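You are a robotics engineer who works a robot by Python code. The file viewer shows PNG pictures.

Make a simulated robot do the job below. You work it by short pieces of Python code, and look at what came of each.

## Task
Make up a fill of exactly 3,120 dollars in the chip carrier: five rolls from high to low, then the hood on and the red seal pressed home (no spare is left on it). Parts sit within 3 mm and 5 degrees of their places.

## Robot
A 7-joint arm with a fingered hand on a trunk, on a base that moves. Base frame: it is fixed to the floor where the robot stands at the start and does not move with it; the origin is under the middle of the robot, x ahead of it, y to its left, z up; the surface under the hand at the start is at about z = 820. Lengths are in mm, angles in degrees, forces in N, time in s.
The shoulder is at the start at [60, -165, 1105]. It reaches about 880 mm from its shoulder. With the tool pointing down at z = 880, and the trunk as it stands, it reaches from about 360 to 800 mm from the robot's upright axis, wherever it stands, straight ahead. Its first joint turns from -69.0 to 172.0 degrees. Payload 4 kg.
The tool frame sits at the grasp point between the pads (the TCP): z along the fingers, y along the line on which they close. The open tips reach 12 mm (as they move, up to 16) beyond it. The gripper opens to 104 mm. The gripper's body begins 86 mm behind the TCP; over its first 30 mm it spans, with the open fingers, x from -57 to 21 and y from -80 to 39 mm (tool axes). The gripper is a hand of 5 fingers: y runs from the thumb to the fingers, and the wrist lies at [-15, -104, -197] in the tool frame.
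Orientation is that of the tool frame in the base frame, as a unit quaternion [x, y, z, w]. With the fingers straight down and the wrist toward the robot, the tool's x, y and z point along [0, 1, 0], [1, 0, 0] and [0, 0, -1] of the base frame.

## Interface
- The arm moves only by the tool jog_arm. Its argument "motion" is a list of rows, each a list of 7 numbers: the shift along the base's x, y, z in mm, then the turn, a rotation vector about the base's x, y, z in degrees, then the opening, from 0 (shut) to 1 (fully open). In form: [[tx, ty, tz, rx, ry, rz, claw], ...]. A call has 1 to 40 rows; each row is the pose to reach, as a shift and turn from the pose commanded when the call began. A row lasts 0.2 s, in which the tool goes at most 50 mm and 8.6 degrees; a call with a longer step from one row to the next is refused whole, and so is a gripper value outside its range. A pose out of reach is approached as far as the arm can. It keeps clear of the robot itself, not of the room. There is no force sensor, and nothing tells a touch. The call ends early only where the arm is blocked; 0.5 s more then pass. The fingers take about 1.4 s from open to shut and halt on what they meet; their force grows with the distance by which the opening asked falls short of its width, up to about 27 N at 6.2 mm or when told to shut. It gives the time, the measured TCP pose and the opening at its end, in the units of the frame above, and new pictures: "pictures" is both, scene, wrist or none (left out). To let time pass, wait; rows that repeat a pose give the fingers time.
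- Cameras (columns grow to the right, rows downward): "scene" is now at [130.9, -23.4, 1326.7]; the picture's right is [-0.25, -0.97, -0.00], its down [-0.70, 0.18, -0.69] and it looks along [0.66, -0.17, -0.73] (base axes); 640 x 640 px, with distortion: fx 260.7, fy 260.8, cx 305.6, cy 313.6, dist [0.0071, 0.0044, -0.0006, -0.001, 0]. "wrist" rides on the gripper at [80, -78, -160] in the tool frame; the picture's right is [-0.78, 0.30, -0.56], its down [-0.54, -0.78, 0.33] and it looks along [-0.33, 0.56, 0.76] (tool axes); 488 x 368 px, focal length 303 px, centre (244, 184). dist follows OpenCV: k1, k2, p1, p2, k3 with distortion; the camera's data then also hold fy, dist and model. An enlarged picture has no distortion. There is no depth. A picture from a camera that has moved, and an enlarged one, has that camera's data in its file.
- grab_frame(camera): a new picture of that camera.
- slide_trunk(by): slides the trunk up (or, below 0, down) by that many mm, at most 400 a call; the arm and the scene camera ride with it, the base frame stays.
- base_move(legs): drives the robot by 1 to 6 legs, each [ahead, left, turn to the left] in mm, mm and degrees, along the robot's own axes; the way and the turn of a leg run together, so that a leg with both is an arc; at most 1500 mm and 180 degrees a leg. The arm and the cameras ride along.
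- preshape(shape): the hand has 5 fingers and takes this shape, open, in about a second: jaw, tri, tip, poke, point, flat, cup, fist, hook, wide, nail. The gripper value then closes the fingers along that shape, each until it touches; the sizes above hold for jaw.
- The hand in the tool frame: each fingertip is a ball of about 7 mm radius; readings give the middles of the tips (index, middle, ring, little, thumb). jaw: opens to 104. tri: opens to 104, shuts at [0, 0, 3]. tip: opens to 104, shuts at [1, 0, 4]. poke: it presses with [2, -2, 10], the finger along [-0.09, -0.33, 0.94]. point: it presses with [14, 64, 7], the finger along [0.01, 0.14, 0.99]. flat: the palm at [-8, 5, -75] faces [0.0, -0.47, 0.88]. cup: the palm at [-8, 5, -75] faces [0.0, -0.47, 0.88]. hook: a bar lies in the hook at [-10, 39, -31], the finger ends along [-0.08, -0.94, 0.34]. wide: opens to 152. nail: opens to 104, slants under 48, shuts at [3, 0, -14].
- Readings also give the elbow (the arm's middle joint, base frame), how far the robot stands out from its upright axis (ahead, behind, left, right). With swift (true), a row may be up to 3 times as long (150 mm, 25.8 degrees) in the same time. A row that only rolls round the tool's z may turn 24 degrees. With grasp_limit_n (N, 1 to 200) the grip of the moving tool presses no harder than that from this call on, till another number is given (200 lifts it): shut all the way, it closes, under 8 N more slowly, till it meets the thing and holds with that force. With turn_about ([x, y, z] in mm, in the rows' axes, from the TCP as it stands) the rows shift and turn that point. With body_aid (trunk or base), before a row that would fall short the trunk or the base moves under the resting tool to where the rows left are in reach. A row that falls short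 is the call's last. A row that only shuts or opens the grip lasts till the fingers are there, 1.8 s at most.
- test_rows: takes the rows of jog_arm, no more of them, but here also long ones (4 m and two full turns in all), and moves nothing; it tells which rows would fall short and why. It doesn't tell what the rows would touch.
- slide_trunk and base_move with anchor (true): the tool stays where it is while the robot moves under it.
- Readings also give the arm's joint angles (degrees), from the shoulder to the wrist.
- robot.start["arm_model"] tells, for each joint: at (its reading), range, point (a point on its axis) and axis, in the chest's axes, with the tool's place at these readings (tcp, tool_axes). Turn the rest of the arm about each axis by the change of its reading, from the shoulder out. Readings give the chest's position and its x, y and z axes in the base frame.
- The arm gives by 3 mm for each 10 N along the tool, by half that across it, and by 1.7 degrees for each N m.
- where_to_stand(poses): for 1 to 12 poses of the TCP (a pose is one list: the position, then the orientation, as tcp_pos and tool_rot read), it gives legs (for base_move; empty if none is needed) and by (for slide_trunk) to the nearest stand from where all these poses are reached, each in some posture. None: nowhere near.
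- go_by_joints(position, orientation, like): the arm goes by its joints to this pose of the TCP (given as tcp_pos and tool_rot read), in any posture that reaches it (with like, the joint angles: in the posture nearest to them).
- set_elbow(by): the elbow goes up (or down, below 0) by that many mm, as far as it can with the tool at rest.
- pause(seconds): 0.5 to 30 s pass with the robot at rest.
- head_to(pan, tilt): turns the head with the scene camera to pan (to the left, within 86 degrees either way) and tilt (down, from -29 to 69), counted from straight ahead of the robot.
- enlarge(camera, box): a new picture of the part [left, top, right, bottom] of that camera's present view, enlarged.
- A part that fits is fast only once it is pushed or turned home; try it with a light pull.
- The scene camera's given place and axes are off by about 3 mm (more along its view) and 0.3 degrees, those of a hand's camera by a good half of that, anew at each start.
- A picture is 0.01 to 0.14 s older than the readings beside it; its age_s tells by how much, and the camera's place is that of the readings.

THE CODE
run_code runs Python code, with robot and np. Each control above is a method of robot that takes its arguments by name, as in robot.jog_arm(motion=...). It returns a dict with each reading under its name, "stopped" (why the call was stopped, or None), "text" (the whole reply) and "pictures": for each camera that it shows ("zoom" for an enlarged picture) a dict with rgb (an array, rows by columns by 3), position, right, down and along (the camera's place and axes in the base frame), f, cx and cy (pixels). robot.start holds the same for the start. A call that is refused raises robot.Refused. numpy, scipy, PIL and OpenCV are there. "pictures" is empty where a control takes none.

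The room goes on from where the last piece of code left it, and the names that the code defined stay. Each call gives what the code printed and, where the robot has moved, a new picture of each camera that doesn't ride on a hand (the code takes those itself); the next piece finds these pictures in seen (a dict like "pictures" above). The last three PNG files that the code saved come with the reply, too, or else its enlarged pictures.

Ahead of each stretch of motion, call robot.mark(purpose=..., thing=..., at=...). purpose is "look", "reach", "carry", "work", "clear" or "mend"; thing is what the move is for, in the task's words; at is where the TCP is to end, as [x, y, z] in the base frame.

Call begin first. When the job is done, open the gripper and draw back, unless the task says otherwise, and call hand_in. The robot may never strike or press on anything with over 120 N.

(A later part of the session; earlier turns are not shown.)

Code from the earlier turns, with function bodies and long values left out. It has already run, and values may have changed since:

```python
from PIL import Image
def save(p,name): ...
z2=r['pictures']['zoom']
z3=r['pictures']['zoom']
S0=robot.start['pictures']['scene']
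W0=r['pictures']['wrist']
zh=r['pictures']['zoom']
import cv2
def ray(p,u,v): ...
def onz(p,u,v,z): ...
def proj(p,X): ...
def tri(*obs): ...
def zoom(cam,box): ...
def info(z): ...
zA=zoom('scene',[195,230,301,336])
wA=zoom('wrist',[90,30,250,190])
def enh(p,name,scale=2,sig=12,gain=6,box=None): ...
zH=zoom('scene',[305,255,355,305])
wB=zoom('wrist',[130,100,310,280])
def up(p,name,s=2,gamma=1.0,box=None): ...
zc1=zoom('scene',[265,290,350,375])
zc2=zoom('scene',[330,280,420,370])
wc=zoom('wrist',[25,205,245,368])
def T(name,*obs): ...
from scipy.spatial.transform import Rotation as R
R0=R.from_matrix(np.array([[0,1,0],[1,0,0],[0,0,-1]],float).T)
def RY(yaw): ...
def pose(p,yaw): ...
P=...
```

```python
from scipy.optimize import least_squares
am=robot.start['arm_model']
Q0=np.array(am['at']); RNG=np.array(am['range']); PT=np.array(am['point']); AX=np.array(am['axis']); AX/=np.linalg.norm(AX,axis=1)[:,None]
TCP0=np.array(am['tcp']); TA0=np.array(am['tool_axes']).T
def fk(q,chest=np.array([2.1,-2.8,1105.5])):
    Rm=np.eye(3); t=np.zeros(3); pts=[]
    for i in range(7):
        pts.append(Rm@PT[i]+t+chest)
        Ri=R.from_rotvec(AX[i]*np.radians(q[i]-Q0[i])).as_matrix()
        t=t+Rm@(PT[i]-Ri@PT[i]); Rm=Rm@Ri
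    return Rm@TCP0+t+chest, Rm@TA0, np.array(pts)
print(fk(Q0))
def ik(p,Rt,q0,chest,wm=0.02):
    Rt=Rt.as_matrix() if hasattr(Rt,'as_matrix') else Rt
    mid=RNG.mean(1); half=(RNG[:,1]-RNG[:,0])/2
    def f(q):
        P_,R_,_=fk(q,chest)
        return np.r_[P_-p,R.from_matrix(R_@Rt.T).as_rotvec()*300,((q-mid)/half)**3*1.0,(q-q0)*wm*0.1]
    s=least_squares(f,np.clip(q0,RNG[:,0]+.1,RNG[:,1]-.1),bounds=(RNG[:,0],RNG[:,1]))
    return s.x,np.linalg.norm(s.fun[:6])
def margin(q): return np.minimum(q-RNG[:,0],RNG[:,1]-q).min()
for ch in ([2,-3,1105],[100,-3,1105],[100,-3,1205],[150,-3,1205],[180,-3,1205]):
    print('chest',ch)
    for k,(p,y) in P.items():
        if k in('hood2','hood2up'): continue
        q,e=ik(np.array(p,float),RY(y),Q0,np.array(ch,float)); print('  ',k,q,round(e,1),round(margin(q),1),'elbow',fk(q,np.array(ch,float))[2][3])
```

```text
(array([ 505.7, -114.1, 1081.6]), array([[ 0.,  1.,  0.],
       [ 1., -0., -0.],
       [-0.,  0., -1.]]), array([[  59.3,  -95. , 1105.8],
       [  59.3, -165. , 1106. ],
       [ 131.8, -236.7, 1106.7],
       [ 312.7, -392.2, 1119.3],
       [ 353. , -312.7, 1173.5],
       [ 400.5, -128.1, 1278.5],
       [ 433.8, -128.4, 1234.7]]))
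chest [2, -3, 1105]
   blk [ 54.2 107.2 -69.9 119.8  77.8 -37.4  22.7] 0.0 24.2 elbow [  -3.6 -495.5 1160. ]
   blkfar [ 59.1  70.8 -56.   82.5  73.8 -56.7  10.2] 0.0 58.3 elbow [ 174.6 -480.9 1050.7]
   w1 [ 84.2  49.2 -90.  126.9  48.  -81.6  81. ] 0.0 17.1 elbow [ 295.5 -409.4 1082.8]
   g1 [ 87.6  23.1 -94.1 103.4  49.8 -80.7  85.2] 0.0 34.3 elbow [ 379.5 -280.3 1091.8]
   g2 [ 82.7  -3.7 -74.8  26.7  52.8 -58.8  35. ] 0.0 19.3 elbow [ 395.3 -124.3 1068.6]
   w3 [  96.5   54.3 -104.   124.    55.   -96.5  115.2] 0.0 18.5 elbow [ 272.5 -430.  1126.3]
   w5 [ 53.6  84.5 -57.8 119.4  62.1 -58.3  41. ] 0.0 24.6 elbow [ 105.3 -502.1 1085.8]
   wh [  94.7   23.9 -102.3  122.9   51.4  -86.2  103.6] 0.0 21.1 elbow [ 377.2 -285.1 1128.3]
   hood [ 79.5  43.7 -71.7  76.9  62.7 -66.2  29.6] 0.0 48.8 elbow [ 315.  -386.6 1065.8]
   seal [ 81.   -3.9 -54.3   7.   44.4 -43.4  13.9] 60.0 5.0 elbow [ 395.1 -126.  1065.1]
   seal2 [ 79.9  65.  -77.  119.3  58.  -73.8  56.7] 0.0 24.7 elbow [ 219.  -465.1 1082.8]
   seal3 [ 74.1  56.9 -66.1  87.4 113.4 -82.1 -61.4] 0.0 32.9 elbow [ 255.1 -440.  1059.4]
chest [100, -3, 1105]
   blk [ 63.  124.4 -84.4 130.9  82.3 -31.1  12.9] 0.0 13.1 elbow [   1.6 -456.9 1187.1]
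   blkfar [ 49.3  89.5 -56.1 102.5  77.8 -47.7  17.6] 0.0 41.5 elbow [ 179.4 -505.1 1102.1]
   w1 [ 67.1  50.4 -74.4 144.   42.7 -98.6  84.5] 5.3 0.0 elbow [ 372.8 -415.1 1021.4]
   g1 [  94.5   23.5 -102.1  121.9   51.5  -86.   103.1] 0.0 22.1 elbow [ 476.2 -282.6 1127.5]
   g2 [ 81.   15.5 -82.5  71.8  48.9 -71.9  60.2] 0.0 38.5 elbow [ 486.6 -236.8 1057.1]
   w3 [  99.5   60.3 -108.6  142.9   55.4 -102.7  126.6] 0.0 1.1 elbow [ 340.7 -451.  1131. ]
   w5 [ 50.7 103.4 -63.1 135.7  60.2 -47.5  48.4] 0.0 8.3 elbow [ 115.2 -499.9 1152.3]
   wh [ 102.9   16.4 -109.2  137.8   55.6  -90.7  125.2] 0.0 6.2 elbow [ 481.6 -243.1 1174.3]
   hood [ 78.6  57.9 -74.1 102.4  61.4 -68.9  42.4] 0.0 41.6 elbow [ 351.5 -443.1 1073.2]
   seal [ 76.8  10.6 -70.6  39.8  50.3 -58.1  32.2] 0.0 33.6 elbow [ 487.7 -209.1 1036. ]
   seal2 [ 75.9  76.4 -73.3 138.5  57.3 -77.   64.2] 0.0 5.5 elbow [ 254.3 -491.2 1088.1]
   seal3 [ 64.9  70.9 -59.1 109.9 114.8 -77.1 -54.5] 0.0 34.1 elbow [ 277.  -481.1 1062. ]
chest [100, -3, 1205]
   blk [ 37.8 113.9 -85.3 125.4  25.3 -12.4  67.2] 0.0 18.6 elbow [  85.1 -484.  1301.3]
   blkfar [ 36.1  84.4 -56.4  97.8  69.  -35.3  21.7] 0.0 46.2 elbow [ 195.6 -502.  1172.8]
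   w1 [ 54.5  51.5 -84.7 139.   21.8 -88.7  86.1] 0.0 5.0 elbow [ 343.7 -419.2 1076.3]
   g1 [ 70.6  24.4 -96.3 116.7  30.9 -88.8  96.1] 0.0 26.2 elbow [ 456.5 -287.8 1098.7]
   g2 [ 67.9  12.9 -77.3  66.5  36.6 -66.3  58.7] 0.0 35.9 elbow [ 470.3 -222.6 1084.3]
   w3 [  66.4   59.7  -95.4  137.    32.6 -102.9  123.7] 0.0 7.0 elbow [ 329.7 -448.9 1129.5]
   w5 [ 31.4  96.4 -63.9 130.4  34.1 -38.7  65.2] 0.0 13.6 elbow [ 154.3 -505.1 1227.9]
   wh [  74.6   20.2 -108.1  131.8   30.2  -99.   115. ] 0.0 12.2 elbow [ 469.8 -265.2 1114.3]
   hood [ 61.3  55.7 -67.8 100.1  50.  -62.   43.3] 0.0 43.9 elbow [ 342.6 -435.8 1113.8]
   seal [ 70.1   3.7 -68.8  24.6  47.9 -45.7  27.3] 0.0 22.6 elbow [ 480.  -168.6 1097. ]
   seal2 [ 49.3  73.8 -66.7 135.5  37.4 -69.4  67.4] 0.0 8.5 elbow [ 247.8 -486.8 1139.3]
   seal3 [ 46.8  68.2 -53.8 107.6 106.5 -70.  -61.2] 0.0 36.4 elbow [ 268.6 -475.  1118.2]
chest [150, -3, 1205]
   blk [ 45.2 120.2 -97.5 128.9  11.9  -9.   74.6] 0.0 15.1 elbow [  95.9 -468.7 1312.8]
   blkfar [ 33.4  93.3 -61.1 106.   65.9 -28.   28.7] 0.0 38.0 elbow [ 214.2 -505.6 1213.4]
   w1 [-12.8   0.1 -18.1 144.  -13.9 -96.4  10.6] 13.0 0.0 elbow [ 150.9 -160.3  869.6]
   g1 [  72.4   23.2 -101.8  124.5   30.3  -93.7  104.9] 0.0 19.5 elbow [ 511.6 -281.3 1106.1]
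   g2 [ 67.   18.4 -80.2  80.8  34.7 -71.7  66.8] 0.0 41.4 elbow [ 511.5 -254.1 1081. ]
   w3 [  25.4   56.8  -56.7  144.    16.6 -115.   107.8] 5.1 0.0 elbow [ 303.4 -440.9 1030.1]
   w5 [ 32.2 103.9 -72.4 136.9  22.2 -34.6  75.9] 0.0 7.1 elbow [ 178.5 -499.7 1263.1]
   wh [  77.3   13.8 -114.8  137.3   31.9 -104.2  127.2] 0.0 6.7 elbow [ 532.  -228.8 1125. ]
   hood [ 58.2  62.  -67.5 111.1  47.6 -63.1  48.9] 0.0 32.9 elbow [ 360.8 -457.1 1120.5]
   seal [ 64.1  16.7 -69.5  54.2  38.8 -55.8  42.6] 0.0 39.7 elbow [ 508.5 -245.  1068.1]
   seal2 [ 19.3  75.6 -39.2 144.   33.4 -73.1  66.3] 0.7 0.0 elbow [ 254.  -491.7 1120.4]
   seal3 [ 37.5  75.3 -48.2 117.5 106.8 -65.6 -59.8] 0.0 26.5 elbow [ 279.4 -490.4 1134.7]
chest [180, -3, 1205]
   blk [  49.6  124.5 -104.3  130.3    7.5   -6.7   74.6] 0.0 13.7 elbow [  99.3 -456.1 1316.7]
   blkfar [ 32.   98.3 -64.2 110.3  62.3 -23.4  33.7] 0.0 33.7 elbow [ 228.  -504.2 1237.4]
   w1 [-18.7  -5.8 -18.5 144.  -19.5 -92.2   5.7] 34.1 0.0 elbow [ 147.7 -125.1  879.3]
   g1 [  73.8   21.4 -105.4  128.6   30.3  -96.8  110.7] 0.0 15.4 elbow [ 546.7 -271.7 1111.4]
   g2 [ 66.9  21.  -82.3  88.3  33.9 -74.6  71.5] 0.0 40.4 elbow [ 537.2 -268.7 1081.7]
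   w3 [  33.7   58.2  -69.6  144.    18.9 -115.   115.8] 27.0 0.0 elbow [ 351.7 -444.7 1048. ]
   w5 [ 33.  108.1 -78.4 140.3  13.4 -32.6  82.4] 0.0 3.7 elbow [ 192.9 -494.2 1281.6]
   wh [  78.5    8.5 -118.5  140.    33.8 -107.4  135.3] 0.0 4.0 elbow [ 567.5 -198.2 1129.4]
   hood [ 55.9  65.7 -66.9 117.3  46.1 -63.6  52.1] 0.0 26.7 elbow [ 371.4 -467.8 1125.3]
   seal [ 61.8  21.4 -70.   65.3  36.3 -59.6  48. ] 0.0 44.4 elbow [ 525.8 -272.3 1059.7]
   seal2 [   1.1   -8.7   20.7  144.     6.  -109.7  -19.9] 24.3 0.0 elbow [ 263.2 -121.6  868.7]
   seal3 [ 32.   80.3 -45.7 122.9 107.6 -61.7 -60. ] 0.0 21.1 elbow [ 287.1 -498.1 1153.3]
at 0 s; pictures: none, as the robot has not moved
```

```python
cur_p=np.array(robot.start['tcp_pos']); cur_R=R.from_quat(robot.start['tool_rot'])
def rows_abs(wps,p0,R0_):
    return [list(map(float,np.r_[np.array(p)-p0,(Rr*R0_.inv()).as_rotvec(degrees=True),g])) for p,Rr,g in wps]
def test(wps):
    r=robot.test_rows(motion=rows_abs([(p,RY(y),0.7) for p,y in wps],cur_p,cur_R)); print(r['text']); return r
test([([788,31,980],0),([788,31,868],0)])
test([([788,31,980],20),([788,31,868],20)])
test([([699,-217,980],4),([699,-217,915],4),([699,-217,1030],4),([600,-217,1030],60),([540,-210,1030],120),([487,-205,1030],179),([487,-205,925],179)])
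test([([699,-217,980],4),([699,-217,915],4),([699,-217,1030],4),([600,-217,1030],-60),([540,-210,1030],-120),([487,-205,1030],-179),([487,-205,925],-179)])
for ch in ([2,-3,1105],[2,-3,1205],[2,-3,1305],[100,-3,1105],[100,-3,1205],[100,-3,1305]):
    ch=np.array(ch,float); print('chest',ch)
    q,e=ik(np.array([699,-217,915.]),RY(4),Q0,ch); print('   start',q,round(e,1))
    for s in np.linspace(0,1,13):
        p=np.array([699,-217,1010.])*(1-s)+s*np.array([487,-205,1010.])
        q,e=ik(p,RY(4+176*s),q,ch)
    print('   up',q,round(e,1),fk(q,ch)[2][3])
    q,e=ik(np.array([487,-205,925.]),RY(180),q,ch); print('   down',q,round(e,1),fk(q,ch)[2][3])
```

```text
every row is in reach
fingertips at the last pose, as now bent (base frame): [[843.0, 38.0, 865.0], [844.0, 21.0, 864.0], [844.0, 4.0, 868.0], [842.0, -10.0, 888.0], [726.0, 32.0, 866.0]]
every row is in reach
fingertips at the last pose, as now bent (base frame): [[838.0, 58.0, 865.0], [844.0, 42.0, 864.0], [850.0, 26.0, 868.0], [853.0, 12.0, 888.0], [730.0, 12.0, 866.0]]
every row is in reach
fingertips at the last pose, as now bent (base frame): [[426.0, -209.0, 922.0], [425.0, -192.0, 921.0], [426.0, -175.0, 925.0], [428.0, -160.0, 945.0], [543.0, -205.0, 923.0]]
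would fall short: row 6, 7 (row 6: joint 3, 7 at its end (1 is at the shoulder); short by 30.0 mm and 32.0 degrees; another posture of the arm reaches the last pose; with body_aid the robot looks for a place from which the rows are in reach)
fingertips at the last pose, as now bent (base frame): [[426.0, -211.0, 922.0], [425.0, -194.0, 921.0], [425.0, -177.0, 926.0], [426.0, -162.0, 945.0], [543.0, -202.0, 923.0]]
chest [   2.   -3. 1105.]
   start [ 79.5  43.7 -71.7  76.9  62.7 -66.2  29.6] 0.0
   up [ 117.5   36.3 -118.7   76.7  135.8 -115.  -142.4] 0.0 [ 315.6 -351.9 1229.5]
   down [ 103.7   39.5 -109.5   79.5  125.6 -110.9 -140.1] 0.0 [ 327.3 -366.6 1165. ]
chest [   2.   -3. 1205.]
   start [ 65.9  41.5 -65.8  74.5  53.9 -59.2  29.2] 0.0
   up [ 101.6   39.6 -108.8   79.6  124.1 -109.9 -140.2] 0.0 [ 328.7 -367.3 1255.5]
   down [  90.6   39.1 -105.9   77.7  116.5 -104.5 -142.1] 0.0 [ 335.3 -364.6 1204. ]
chest [   2.   -3. 1305.]
   start [ 54.8  36.1 -60.4  66.1  46.7 -50.6  26. ] 0.0
   up [  88.5   38.8 -105.2   76.9  115.1 -103.7 -142.6] 0.0 [ 336.1 -363.2 1294.2]
   down [  77.4   35.8 -101.7   70.1  107.7  -99.4 -146.4] 0.0 [ 338.7 -348.4 1239.9]
chest [ 100.   -3. 1105.]
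   start [ 78.6  57.9 -74.1 102.4  61.4 -68.9  42.4] 0.0
   up [ 116.8   50.8 -108.4  102.   136.3 -113.  -125.7] 0.0 [ 364.6 -416.5 1204.7]
   down [ 105.3   52.3 -107.3  104.7  126.9 -106.2 -127.2] 0.0 [ 373.8 -422.4 1159.9]
chest [ 100.   -3. 1205.]
   start [ 61.3  55.7 -67.8 100.1  50.  -62.   43.3] 0.0
   up [ 102.9   52.4 -106.8  104.7  125.1 -105.2 -127.4] 0.0 [ 375.4 -422.8 1251. ]
   down [  90.2   51.7 -104.8  102.9  115.5  -99.5 -129.7] 0.0 [ 383.1 -420.1 1202.5]
chest [ 100.   -3. 1305.]
   start [ 46.6  50.3 -62.   92.6  39.8 -54.1  41.9] 0.0
   up [  87.7   51.4 -104.1  102.2  113.8  -98.7 -130.1] 0.0 [ 384.  -419.  1292.9]
   down [  75.2   48.6 -101.5   95.9  105.2  -93.9 -133.7] 0.0 [ 388.2 -407.2 1241.8]
at 0 s; pictures: scene
```

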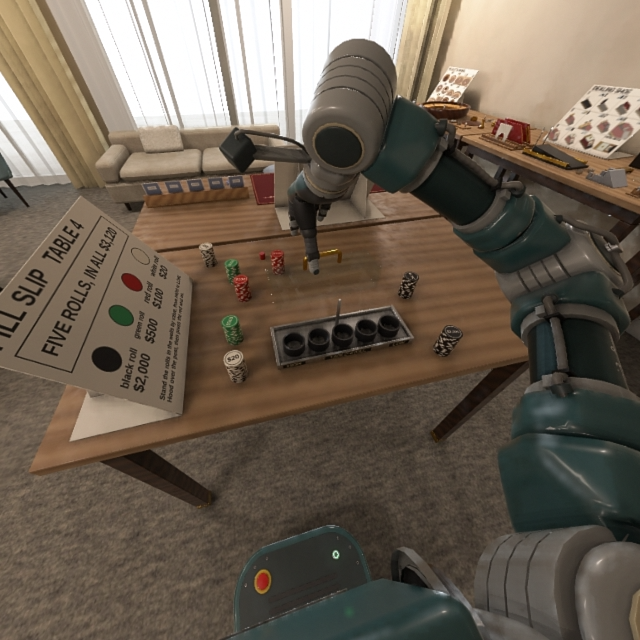

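```python
from scipy.ndimage import map_coordinates, gaussian_filter1d
def zoom_at(cam,pic,X,half):
    u,v=proj(pic,X)[0]
    H,Wd=pic['rgb'].shape[:2]
    hx=half; hy=half*H/Wd
    u=np.clip(u,hx,Wd-hx); v=np.clip(v,hy,H-hy)
    return zoom(cam,[round(u-hx),round(v-hy),round(u+hx),round(v+hy)])
PC=0.0  # pixel-centre offset
def sample(p,X,ch=None):
    uv=proj(p,X.reshape(-1,3))-PC
    im=p['rgb'].astype(float)
    if ch is None:
        return np.stack([map_coordinates(im[...,k],[uv[:,1],uv[:,0]],order=1,cval=0) for k in range(3)],-1).reshape(X.shape[:-1]+(3,))
    return map_coordinates(im@np.array(ch,float),[uv[:,1],uv[:,0]],order=1,cval=0).reshape(X.shape[:-1])
def topview(p,c,half=35,n=280):
    g=np.linspace(half,-half,n)
    X=np.stack(np.broadcast_arrays(c[0]+g[:,None],c[1]+g[None,:],c[2]),-1).astype(float)
    return sample(p,X).astype(np.uint8)
def fit_ring(p,c,r,w=2.5,mode='ridge',sign=1,ch=(.33,.33,.33),it=4,arc=None,fixr=False):
    c=np.array(c,float); th=np.radians(np.arange(0,360,4.)) if arc is None else np.radians(np.arange(arc[0],arc[1],3.))
    for k in range(it):
        rr=np.arange(r-w,r+w,0.05)
        X=np.stack([c[0]+np.cos(th)[:,None]*rr,c[1]+np.sin(th)[:,None]*rr,np.full((len(th),len(rr)),c[2])],-1)
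        I=sample(p,X,ch)*sign
        s=gaussian_filter1d(I,5,axis=1,order=0 if mode=='ridge' else 1,mode='nearest')
        j=s.argmax(1); Pp=X[np.arange(len(th)),j]
        if fixr:
            f=lambda a: np.hypot(Pp[:,0]-a[0],Pp[:,1]-a[1])-r
            so=least_squares(f,c[:2],loss='cauchy',f_scale=0.25); c[:2]=so.x; res=f(so.x)
        else:
            f=lambda a: np.hypot(Pp[:,0]-a[0],Pp[:,1]-a[1])-a[2]
            so=least_squares(f,[c[0],c[1],r],loss='cauchy',f_scale=0.25); c[:2]=so.x[:2]; r=so.x[2]; res=f(so.x)
        w=max(1.0,w*0.7)
    ok=np.abs(res)<0.5
    return c,r,proj(p,Pp[ok]),ok.mean()
def mosaic(ims,name,cols=4):
    h,w=ims[0].shape[:2]; rows=(len(ims)+cols-1)//cols
    M=np.zeros((rows*h,cols*w,3),np.uint8)
    for i,im in enumerate(ims): M[i//cols*h:i//cols*h+h,i%cols*w:i%cols*w+w]=im
    Image.fromarray(M).save(name)
ROLL={'bn':[402.6,-425.1,884],'bf':[598,-438,884],'gn':[556,46,884],'gf':[784,31,884],'rn':[702,11,884],'rf':[797,-105,884],'wn':[454,43,884],'wf':[888,100,884]}
ZS={};ZW={}; ims=[]
for k,c in ROLL.items():
    ZS[k]=zoom_at('scene',S0,np.array(c)-[0,0,25],30); ims.append(topview(ZS[k],c))
for k in ['gn','gf','rn','rf']:
    ZW[k]=zoom_at('wrist',W0,np.array(ROLL[k])-[0,0,25],48); ims.append(topview(ZW[k],ROLL[k]))
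mosaic(ims,'a.png')
mosaic([ZS[k]['rgb'] for k in ['bn','bf','gn','wn']],'b.png',2)
```

```text
at 0 s; pictures: a.png, b.png
```

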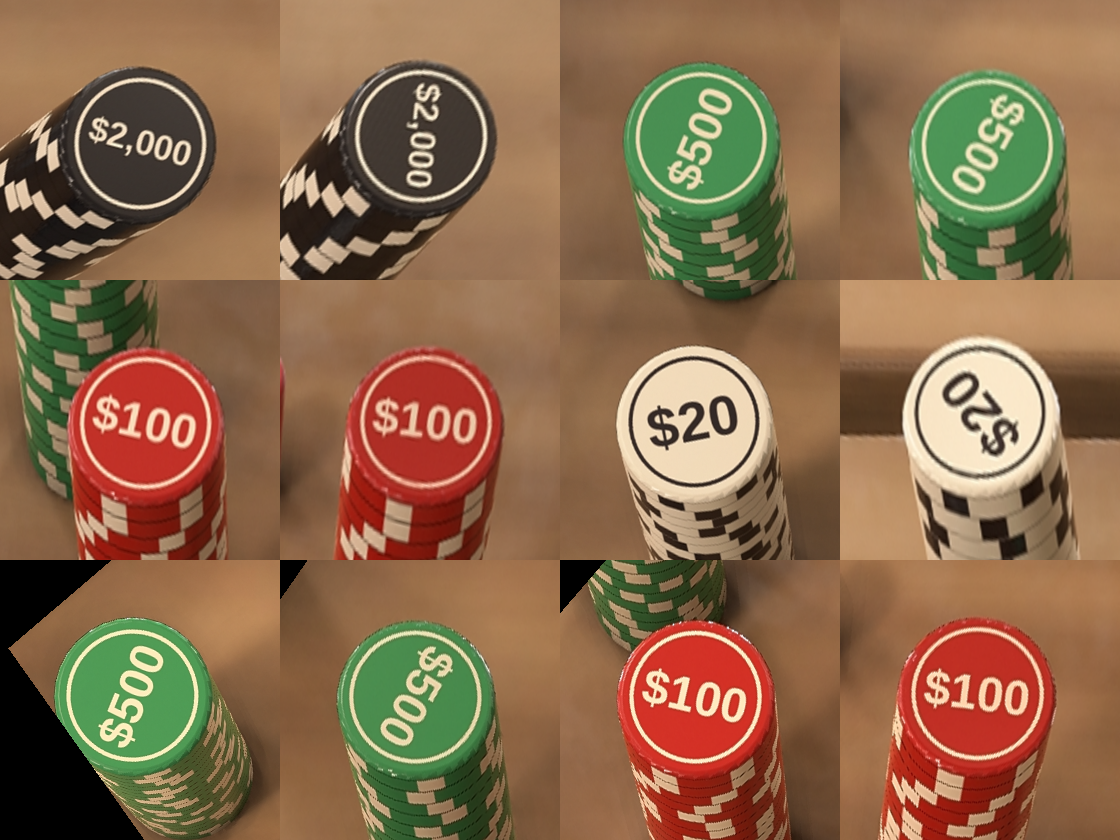

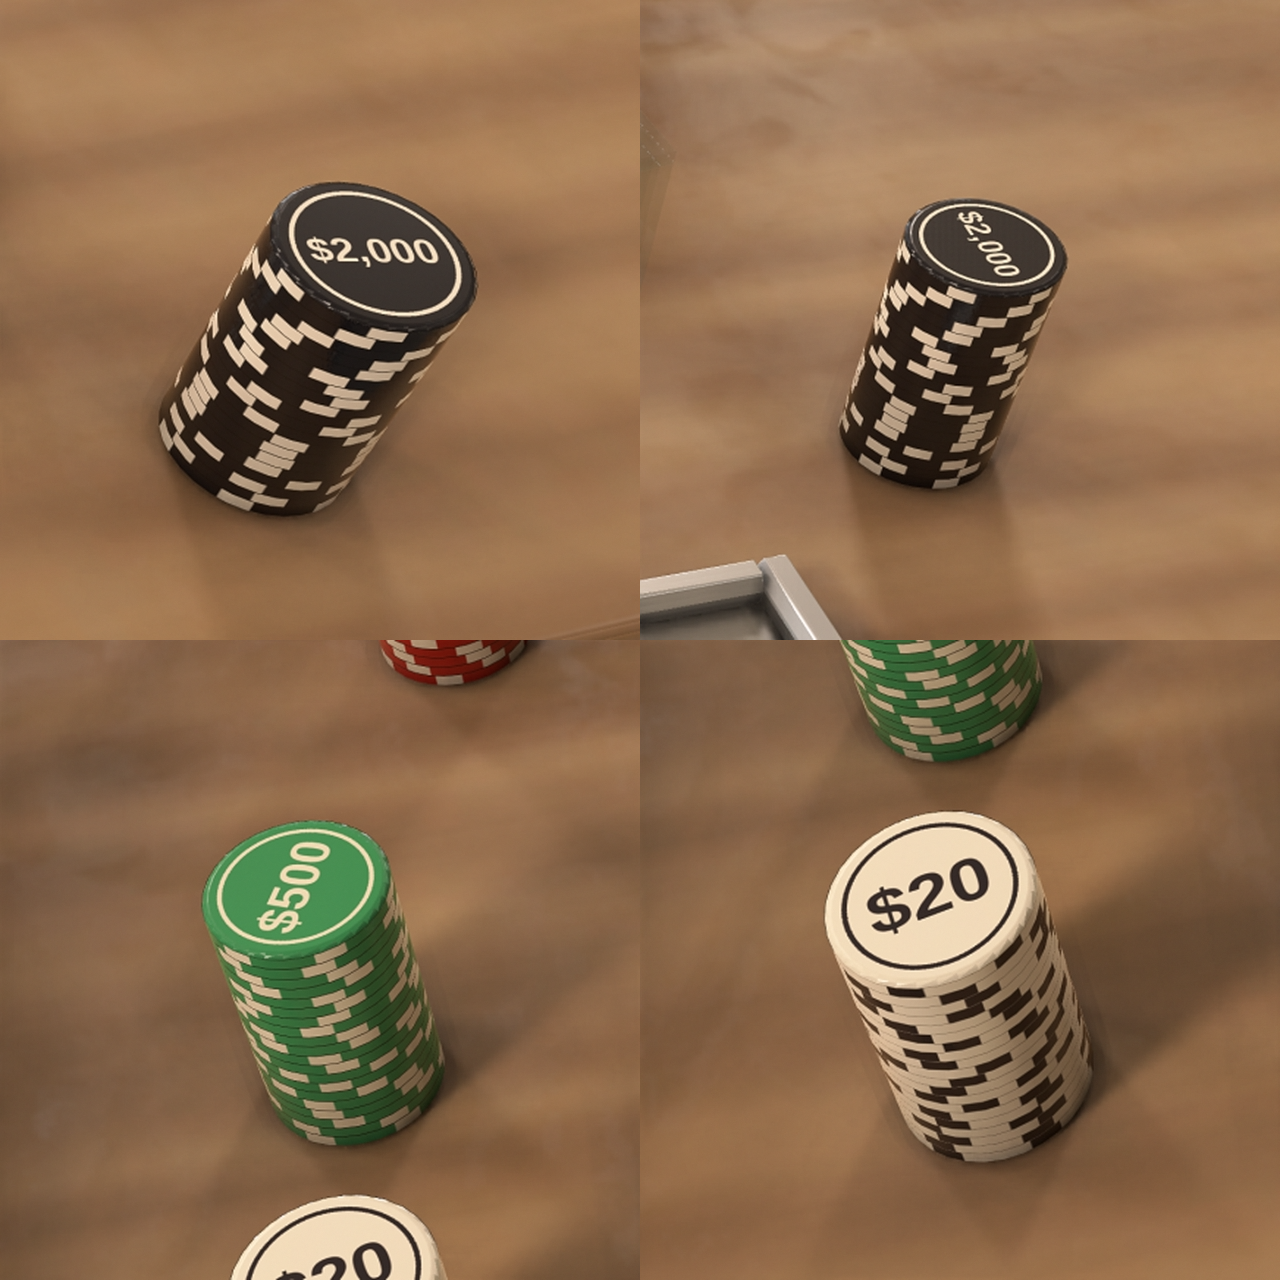

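```python
np.set_printoptions(precision=2,suppress=True,linewidth=170)
def fit_roll(p,c,k,rng=4):
    sg=-1 if k[0]=='w' else 1
    ch=(0,0.2,0.8)
    # coarse search
    th=np.radians(np.arange(0,360,8.)); best=None
    g=np.arange(-rng,rng+.01,0.4)
    C=np.stack(np.meshgrid(g,g,indexing='ij'),-1).reshape(-1,2)+np.array(c[:2])
    def ring(r): 
        X=np.stack([C[:,0,None]+r*np.cos(th),C[:,1,None]+r*np.sin(th),np.full((len(C),len(th)),c[2])],-1); return sample(p,X,ch).mean(1)
    sc=sg*(ring(16.3)-0.5*(ring(14.8)+ring(17.8)))
    c0=np.r_[C[sc.argmax()],c[2]]
    return fit_ring(p,c0,16.3,w=1.5,sign=sg,ch=ch)
OBS=[]  # (name, camera kind, pic, pixel pts, tool pose or None)
def addobs(name,cam,p,uv,rd): OBS.append(dict(name=name,cam=cam,p={k:v for k,v in p.items() if k!='rgb'},uv=np.atleast_2d(uv),rd=rd))
for k in ZS:
    c,r,uv,ok=fit_roll(ZS[k],ROLL[k],k); print('S',k,c,round(r,2),ok); addobs('roll_'+k,'s',ZS[k],uv,0)
for k in ZW:
    c,r,uv,ok=fit_roll(ZW[k],ROLL[k],k); print('W',k,c,round(r,2),ok); addobs('roll_'+k,'w',ZW[k],uv,0)
WELL={1:[488,-86,852],2:[487.5,-145.5,852],3:[486.5,-205,852],4:[485.5,-264.5,852],5:[484.3,-323.7,852]}
ims=[];ZSW={};ZWW={}
for k,c in WELL.items():
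    ZSW[k]=zoom_at('scene',S0,c,26); ims.append((255*(topview(ZSW[k],c)/255.)**.6).astype(np.uint8))
for k in (1,2,3):
    ZWW[k]=zoom_at('wrist',W0,WELL[k],44); ims.append((255*(topview(ZWW[k],WELL[k])/255.)**.6).astype(np.uint8))
mosaic(ims,'a.png')
```

```text
S bn [ 401.69 -425.21  884.  ] 15.99 1.0
S bf [ 598.97 -438.3   884.  ] 16.02 1.0
S gn [556.5   45.71 884.  ] 15.93 1.0
S gf [782.69  29.16 884.  ] 15.96 1.0
S rn [701.23   9.57 884.  ] 15.95 1.0
S rf [ 796.53 -106.51  884.  ] 15.98 1.0
S wn [453.55  44.5  884.  ] 15.91 1.0
S wf [889.89  99.99 884.  ] 15.97 1.0
W gn [557.1  47.9 884. ] 16.04 1.0
W gf [784.73  32.16 884.  ] 16.1 1.0
W rn [702.72  12.12 884.  ] 16.08 1.0
W rf [ 798.58 -104.4   884.  ] 16.1 1.0
at 0 s; pictures: a.png
```

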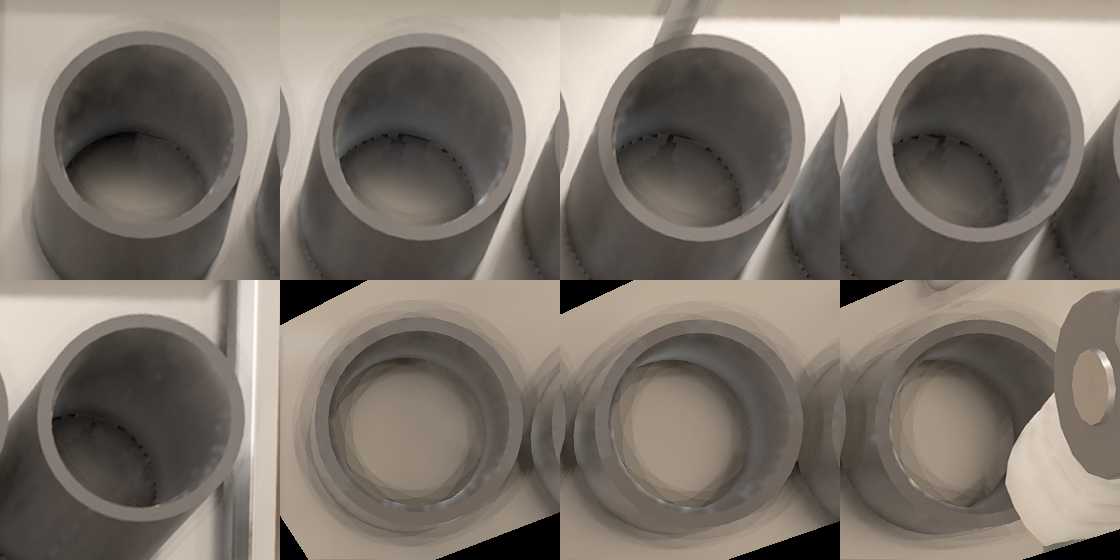

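```python
def fit_edge(p,c,r,w=1.8,arc=(0,360),it=4,fixr=False,sign=0,ch=(.33,.33,.33)):
    c=np.array(c,float); th=np.radians(np.arange(arc[0],arc[1],4.))
    for k in range(it):
        rr=np.arange(r-w,r+w,0.05)
        X=np.stack([c[0]+np.cos(th)[:,None]*rr,c[1]+np.sin(th)[:,None]*rr,np.full((len(th),len(rr)),c[2])],-1)
        I=np.log(sample(p,X,ch)+10)
        s=gaussian_filter1d(I,5,axis=1,order=1,mode='nearest'); s=np.abs(s) if sign==0 else s*sign
        j=s.argmax(1); Pp=X[np.arange(len(th)),j]
        f=lambda a: np.hypot(Pp[:,0]-a[0],Pp[:,1]-a[1])-(r if fixr else a[2])
        so=least_squares(f,[c[0],c[1],r],loss='cauchy',f_scale=0.2); c[:2]=so.x[:2]; res=f(so.x)
        if not fixr: r=so.x[2]
        w=max(0.8,w*0.7)
    ok=np.abs(res)<0.35
    return c,r,proj(p,Pp[ok]),ok.mean()
for k in ZSW:
    c0=np.array(WELL[k])+[1,-0.8,0]
    c,r,uv,ok=fit_edge(ZSW[k],c0,25.7,w=1.5); print('S out',k,c,round(r,2),ok); addobs('wello_%d'%k,'s',ZSW[k],uv,0)
    c,r,uv,ok=fit_edge(ZSW[k],c,22.5,w=1.2); print('S in ',k,c,round(r,2),ok)
for k in ZWW:
    c0=np.array(WELL[k])+[0,0,0]
    c,r,uv,ok=fit_edge(ZWW[k],c0,25.7,w=1.5,arc=(0,360) if k<3 else (-45,190)); print('W out',k,c,round(r,2),ok); addobs('wello_%d'%k,'w',ZWW[k],uv,0)
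def addpt(name,cam,p,u,v,rd=0): addobs('pt_'+name,cam,p,[u,v],rd)
for n,a,b in [('cfl',(zc1,57/1.5,418/1.5),(wc,373/2.4,69/2.4)),('cnl',(zc1,137/1.5,853/1.5),(wc,32/2.4,551/2.4)),('post',(zc1,845/1.5,107/1.5),(wc,1068/2.4,461/2.4)),('hole',(zH,440/1.5,385/1.5),(wB,740/2.4,545/2.4)),('hbnl',(zh,190/2,160+646/2),(wB,177/2.4,427/2.4)),('seal',(zA,405,139),(wA,328,106))]:
    addpt(n,'s',*a); addpt(n,'w',*b)
def corr(p,d):
    M=np.stack([p['right'],p['down'],p['along']],1).astype(float)
    U,_,Vt=np.linalg.svd(M); M=U@Vt
    q=dict(p); q['position']=np.array(p['position'])+M@d[:3]
    M2=M@R.from_rotvec(np.radians(d[3:6])).as_matrix()
    q['right'],q['down'],q['along']=M2.T
    return q
def rays(p,uv):
    x=(uv[:,0]-p['cx'])/p['f']; y=(uv[:,1]-p['cy'])/p.get('fy',p['f'])
    if 'dist' in p:
        q=cv2.undistortPoints(np.stack([x,y],1)[:,None],np.eye(3),np.array(p['dist'],float))[:,0]; x,y=q.T
    return np.outer(x,p['right'])+np.outer(y,p['down'])+p['along']
def planepts(p,uv,z):
    d=rays(p,uv); return p['position']+d*((z-p['position'][2])/d[:,2])[:,None]
PAR={'cs':np.zeros(6),'cw':np.zeros(6),'zroll':np.array([884.]),'rring':np.array([16.]),'zwell':np.array([852.]),'rwell':np.array([25.7])}
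def bundle(verbose=True,sp=0.35,sr=0.06):
    for o in OBS:
        n=o['name']
        if n not in PAR:
            if n.startswith('pt_'): 
                oo=[(x['p'],*x['uv'][0]) for x in OBS if x['name']==n]; PAR[n]=tri(*oo)[0]
            else: PAR[n]=planepts(o['p'],o['uv'],884 if n.startswith('roll') else 852).mean(0)[:2]
        kk='n_%s%d'%(o['cam'],o['rd'])
        if kk not in PAR: PAR[kk]=np.zeros(6)
    keys=list(PAR); sizes=[len(PAR[k]) for k in keys]; idx=np.cumsum([0]+sizes)
    def f(x,rep=False):
        D={k:x[idx[i]:idx[i+1]] for i,k in enumerate(keys)}
        out=[D['cs']/[3,3,4,.3,.3,.3],D['cw']/[1.7,1.7,2.3,.17,.17,.17]]
        for k in keys:
            if k.startswith('n_'): out.append(D[k]/([sp]*3+[sr]*3))
        for o in OBS:
            p=corr(o['p'],D['c'+o['cam']]+D['n_%s%d'%(o['cam'],o['rd'])]); n=o['name']
            if n.startswith('pt_'):
                d=rays(p,o['uv'])[0]; d/=np.linalg.norm(d); e=D[n]-p['position']; e=e-d*(e@d); out.append(e/0.4)
            else:
                z,r=(D['zroll'][0],D['rring'][0]) if n.startswith('roll') else (D['zwell'][0],D['rwell'][0])
                Pp=planepts(p,o['uv'][::3],z); e=np.hypot(Pp[:,0]-D[n][0],Pp[:,1]-D[n][1])-r
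                out.append(e/0.12/np.sqrt(len(e)/3))
            if rep: print(n,o['cam'],o['rd'],round(float(np.sqrt((e**2).mean())),2),end='; ')
        return np.concatenate(out)
    s=least_squares(f,np.concatenate([PAR[k] for k in keys]),x_scale='jac',loss='soft_l1',f_scale=2)
    sd=np.sqrt(np.diag(np.linalg.pinv(s.jac.T@s.jac)))
    for i,k in enumerate(keys): PAR[k]=s.x[idx[i]:idx[i+1]]
    if verbose:
        f(s.x,True); print('cost',s.cost)
        for i,k in enumerate(keys):
            if verbose>1 or not k.startswith('n_'): print(k,PAR[k],'+-',sd[idx[i]:idx[i+1]])
bundle(2)
```

```text
S out 1 [489.32 -87.05 852.  ] 25.97 0.9666666666666667
S in  1 [489.44 -87.08 852.  ] 22.51 0.8777777777777778
S out 2 [ 488.27 -146.17  852.  ] 25.97 0.9666666666666667
S in  2 [ 488.37 -146.21  852.  ] 22.52 0.8666666666666667
S out 3 [ 487.05 -205.41  852.  ] 25.99 0.9555555555555556
S in  3 [ 487.11 -205.44  852.  ] 22.58 0.9111111111111111
S out 4 [ 485.93 -264.69  852.  ] 26.01 0.9888888888888889
S in  4 [ 486.01 -264.7   852.  ] 22.58 0.9444444444444444
S out 5 [ 484.83 -323.96  852.  ] 26.04 0.9444444444444444
S in  5 [ 484.89 -323.99  852.  ] 22.58 0.9111111111111111
W out 1 [487.63 -85.74 852.  ] 26.13 0.9333333333333333
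W out 2 [ 486.56 -145.24  852.  ] 26.14 0.9555555555555556
W out 3 [ 485.48 -204.81  852.  ] 26.17 0.9322033898305084
roll_bn s 0 0.02; roll_bf s 0 0.02; roll_gn s 0 0.03; roll_gf s 0 0.03; roll_rn s 0 0.03; roll_rf s 0 0.03; roll_wn s 0 0.03; roll_wf s 0 0.04; roll_gn w 0 0.02; roll_gf w 0 0.03; roll_rn w 0 0.04; roll_rf w 0 0.04; wello_1 s 0 0.06; wello_2 s 0 0.07; wello_3 s 0 0.06; wello_4 s 0 0.04; wello_5 s 0 0.1; wello_1 w 0 0.07; wello_2 w 0 0.08; wello_3 w 0 0.05; pt_cfl s 0 0.04; pt_cfl w 0 0.04; pt_cnl s 0 0.04; pt_cnl w 0 0.04; pt_post s 0 0.21; pt_post w 0 0.21; pt_hole s 0 0.02; pt_hole w 0 0.02; pt_hbnl s 0 0.12; pt_hbnl w 0 0.12; pt_seal s 0 0.2; pt_seal w 0 0.2; cost 7.492572641108468
cs [ 0.47 -1.71 -0.7  -0.12 -0.18 -0.02] +- [1.83 2.25 3.42 0.09 0.13 0.13]
cw [-0.5   0.23  0.24 -0.12 -0.03  0.  ] +- [1.54 1.61 2.14 0.12 0.11 0.13]
zroll [886.49] +- [5.41]
rring [15.89] +- [0.22]
zwell [858.06] +- [5.76]
rwell [25.68] +- [0.35]
roll_bn [ 401.27 -421.94] +- [2.15 5.62]
n_s0 [ 0.01 -0.02 -0.01 -0.   -0.01 -0.  ] +- [0.35 0.35 0.35 0.06 0.06 0.06]
roll_bf [ 597.23 -434.15] +- [3.85 5.82]
roll_gn [555.06  47.11] +- [3.17 2.06]
roll_gf [780.08  31.13] +- [5.98 2.21]
roll_rn [699.06  11.43] +- [4.93 2.  ]
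roll_rf [ 793.63 -103.95] +- [6.16 2.3 ]
roll_wn [452.51  45.69] +- [2.17 2.  ]
roll_wf [886.74 101.97] +- [7.41 2.86]
n_w0 [-0.02  0.01  0.01 -0.01 -0.    0.  ] +- [0.35 0.35 0.35 0.06 0.06 0.06]
wello_1 [485.57 -84.86] +- [2.46 1.87]
wello_2 [ 484.5 -143.3] +- [2.47 2.3 ]
wello_3 [ 483.38 -201.82] +- [2.48 2.89]
wello_4 [ 482.3  -260.38] +- [2.51 3.56]
wello_5 [ 481.26 -318.87] +- [2.54 4.28]
pt_cfl [554.93 -39.94 839.59] +- [3.26 1.81 6.12]
pt_cnl [442.57 -37.81 839.66] +- [2.16 1.73 6.08]
pt_post [ 525.61 -202.42  920.81] +- [2.92 2.95 5.06]
pt_hole [ 652.17 -216.81  890.58] +- [4.48 3.22 5.5 ]
pt_hbnl [623.44 -65.06 821.78] +- [4.1  1.94 6.38]
pt_seal [875.4  -64.68 840.79] +- [7.92 2.3  6.45]
at 0 s; pictures: none, as the robot has not moved
```

```python
from scipy.spatial.transform import Slerp
class St: pass
st=St(); st.p=np.array(robot.start['tcp_pos'],float); st.R=R.from_quat(robot.start['tool_rot']); st.g=1.0; st.r=robot.start; st.n=0
def yaw_of(Rr):
    v=(Rr*R0.inv()); return v.as_euler('zyx',degrees=True)
def upd(r,show=True):
    st.r=r; st.n+=1; st.mp=np.array(r['tcp_pos']); st.mR=R.from_quat(r['tool_rot'])
    if show:
        print('t',r['time_s'],'stopped',r['stopped'],'tcp',st.mp,'cmd',st.p,'ypr',yaw_of(st.mR),'width',r['width'])
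        print('  tips',r['fingertips'],'q',r['joint angles'],'chest',r['chest position'])
def path_rows(wps,v=45,w=8,blend=25,ease=True,vend=None):
    # wps: list of (pos, Rot or yaw, grip); rounded corners, eased ends
    Ps=[st.p]+[np.array(a[0],float) for a in wps]
    Rs=[st.R]+[(RY(a[1]) if np.isscalar(a[1]) else a[1]) for a in wps]
    Gs=[st.g]+[a[2] for a in wps]
    L=[max(np.linalg.norm(Ps[i+1]-Ps[i]),np.degrees((Rs[i+1]*Rs[i].inv()).magnitude())*v/w,1e-3) for i in range(len(wps))]
    S=np.r_[0,np.cumsum(L)]; sl=Slerp(S,R.concatenate(Rs)); Ps=np.array(Ps)
    tot=S[-1]; ss=[]; s=0; vend=vend or v*0.3
    n=1
    while True:
        cap=np.array([min(v, v*0.45*(i+1), vend*(1+(n-1-i)*0.9)) if ease else v for i in range(n)])
        if cap.sum()>=tot: break
        n+=1
    ss=np.cumsum(cap)*tot/cap.sum(); ss[-1]=tot
    out=[]
    for s in ss:
        b=min(blend,s,tot-s); sm=np.linspace(s-b,s+b,9)
        p=np.array([np.interp(sm,S,Ps[:,k]).mean() for k in range(3)])
        out.append((p,sl(min(s,tot)),float(np.interp(s,S,Gs))))
    return out
def run(rows,**kw):
    m=rows_abs(rows,st.p,st.R)
    r=robot.jog_arm(motion=m,**kw)
    st.p=np.array(rows[-1][0],float); st.R=rows[-1][1]; st.g=rows[-1][2]
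    upd(r)
    if r['stopped']: print(r['text'])
    return r
def go(wps,v=45,w=8,blend=25,vend=None,**kw): return run(path_rows(wps,v,w,blend,vend=vend),**kw)
def grip(g,**kw): return run([(st.p,st.R,g)],**kw)
robot.mark(purpose='reach',thing='black roll',at=[401,-423,868])
r=robot.preshape(shape='tri'); upd(r)
r=go([([430,-350,985],0,0.8),([401,-423,935],0,0.72)],pictures='both')
W1=r['pictures']['wrist']; S1=r['pictures']['scene']; up(W1,'a.png',2)
```

```text
t 0.9 stopped None tcp [ 510.5 -116.9 1078.5] cmd [ 510.7 -117.1 1078.5] ypr [-0.16  0.16  0.16] width 102.1
  tips [[9.2, 58.5, 2.7], [-9.0, 59.5, 4.6], [-25.0, -6.4, -52.7], [-36.5, -9.6, -54.7], [0.3, -58.7, 1.6]] q [90.3, 44.7, -57.5, 116.0, 68.8, -104.8, 61.2] chest [2.0, -2.8, 1105.5]
t 4.2 stopped None tcp [ 396.6 -421.6  935.2] cmd [ 401. -423.  935.] ypr [-0.16  0.16  0.16] width 75.4
  tips [[9.5, 44.8, 5.4], [-9.6, 44.2, 4.4], [-24.9, -7.7, -55.4], [-36.7, -7.9, -62.4], [0.3, -44.9, 3.5]] q [69.4, 108.5, -68.2, 121.7, 85.7, -53.0, 18.2] chest [0.3, -4.4, 1103.1]
at 4 s; pictures: scene, a.png
```

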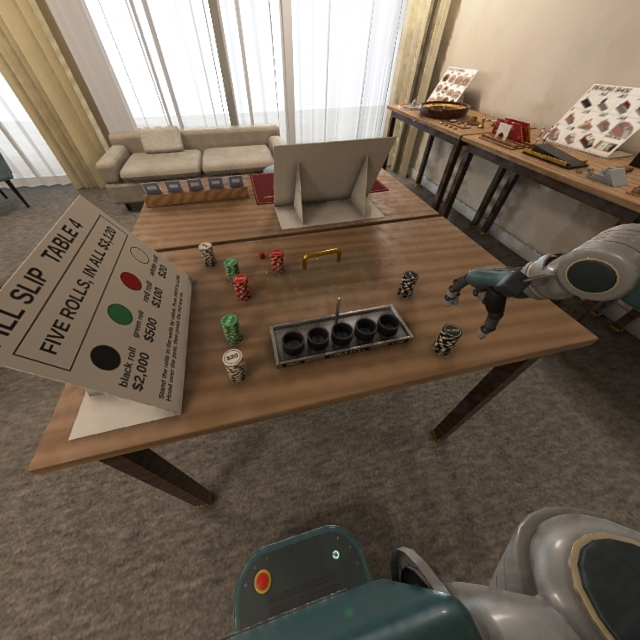

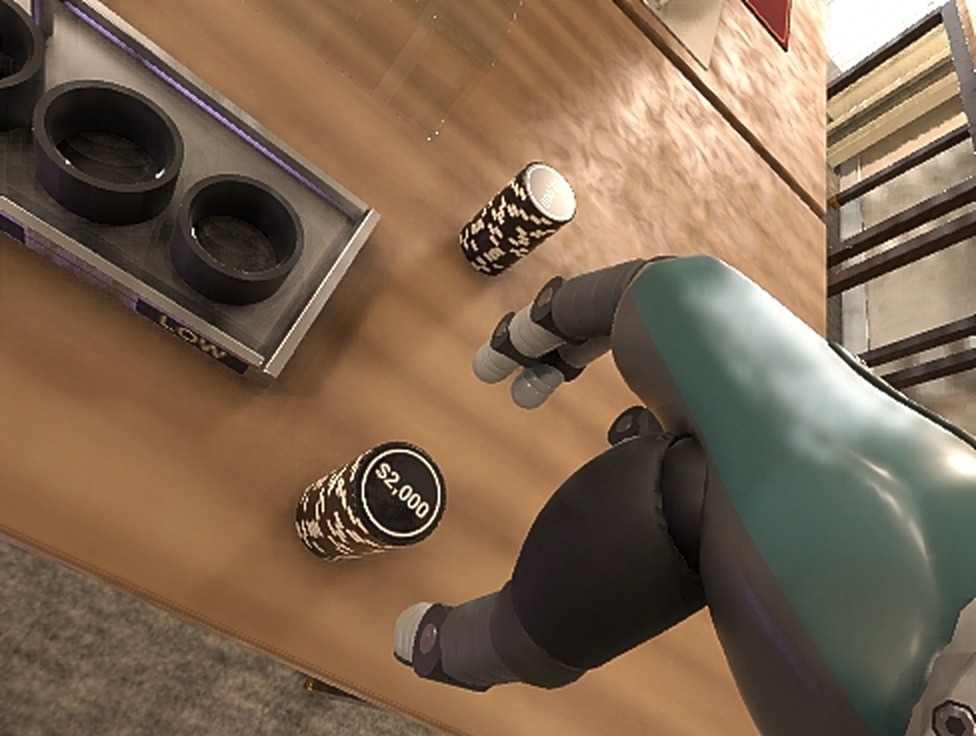

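```python
info(W1); info(S1); info(seen['scene'])
def cpic(p,cam,rd=None):
    d=PAR['c'+cam].copy()
    if rd is not None and 'n_%s%d'%(cam,rd) in PAR: d=d+PAR['n_%s%d'%(cam,rd)]
    return corr(p,d)
def observe(cam,pic,rolls=(),wells=(),half=None,show=None):
    c1=cam[0]; ims=[]
    for k in rolls:
        X=np.r_[PAR['roll_'+k],PAR['zroll']]; dist=(X-pic['position'])@pic['along']
        z=zoom_at(cam,pic,X,max(pic['f']*45/dist,pic['rgb'].shape[1]/12)); zc_=cpic(z,c1)
        c,r,uv,ok=fit_roll(zc_,X,k); print(c1,k,c,'d',c-X,round(r,2),round(ok,2)); ims.append(topview(zc_,c))
        if ok>0.6: addobs('roll_'+k,c1,z,uv,st.n)
    for k in wells:
        X=np.r_[PAR['wello_%d'%k],PAR['zwell']]; dist=(X-pic['position'])@pic['along']
        z=zoom_at(cam,pic,X,max(pic['f']*48/dist,pic['rgb'].shape[1]/12)); zc_=cpic(z,c1)
        c,r,uv,ok=fit_edge(zc_,X,PAR['rwell'][0],w=1.8); print(c1,k,c,'d',c-X,round(r,2),round(ok,2))
        im=(255*(topview(zc_,c)/255.)**.6).astype(np.uint8).copy(); cv2.circle(im,(140,140),int(round(r*4)),(255,0,0),1); ims.append(im)
        if ok>0.5: addobs('wello_%d'%k,c1,z,uv,st.n)
    return ims
ims=observe('wrist',W1,['bn','bf'],[4,5])+observe('scene',S1,['bn','bf','gn','gf'],[1,5])
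mosaic(ims,'a.png')
zs=zoom('scene',[430,240,540,350]); up(zs,'b.png',1.4,0.8)
```

```text
{'position': array([ 321.5, -342.4, 1097.2]), 'right': array([ 0.3 , -0.78,  0.55]), 'down': array([-0.78, -0.53, -0.33]), 'along': array([ 0.56, -0.33, -0.76]), 'f': 303.4, 'cx': 244.0, 'cy': 184.0, 'age_s': 0.03, 'rgb': (368, 488, 3)}
{'position': array([ 128.4,  -25.3, 1323.8]), 'right': array([-0.25, -0.97, -0.  ]), 'down': array([-0.7 ,  0.18, -0.69]), 'along': array([ 0.67, -0.17, -0.73]), 'f': 260.7, 'cx': 305.6, 'cy': 313.6, 'fy': 260.8, 'dist': array([ 0.01,  0.  , -0.  , -0.  ,  0.  ]), 'model': 'radial', 'age_s': 0.035, 'rgb': (640, 640, 3)}
{'position': array([ 128.4,  -25.3, 1323.8]), 'right': array([-0.25, -0.97, -0.  ]), 'down': array([-0.7 ,  0.18, -0.69]), 'along': array([ 0.67, -0.17, -0.73]), 'f': 260.7, 'cx': 305.6, 'cy': 313.6, 'fy': 260.8, 'dist': array([ 0.01,  0.  , -0.  , -0.  ,  0.  ]), 'model': 'radial', 'age_s': 0.035, 'rgb': (640, 640, 3)}
w bn [ 402.92 -418.68  886.49] d [1.65 3.26 0.  ] 15.99 1.0
w bf [ 600.42 -430.84  886.49] d [3.2  3.31 0.  ] 16.04 0.88
w 4 [ 483.32 -259.98  858.06] d [1.03 0.4  0.  ] 26.27 0.53
w 5 [ 482.1  -318.73  858.06] d [0.84 0.13 0.  ] 26.46 0.57
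s bn [ 401.34 -421.91  886.49] d [0.07 0.03 0.  ] 15.89 1.0
s bf [ 597.08 -434.14  886.49] d [-0.15  0.02  0.  ] 15.9 1.0
s gn [555.06  47.11 886.49] d [-0.   -0.01  0.  ] 15.89 1.0
s gf [780.21  31.13 886.49] d [ 0.13 -0.01  0.  ] 15.88 1.0
s 1 [485.69 -84.77 858.06] d [0.12 0.09 0.  ] 25.67 0.97
s 5 [ 481.3  -318.76  858.06] d [0.04 0.11 0.  ] 25.69 0.97
at 4 s; pictures: a.png, b.png
```

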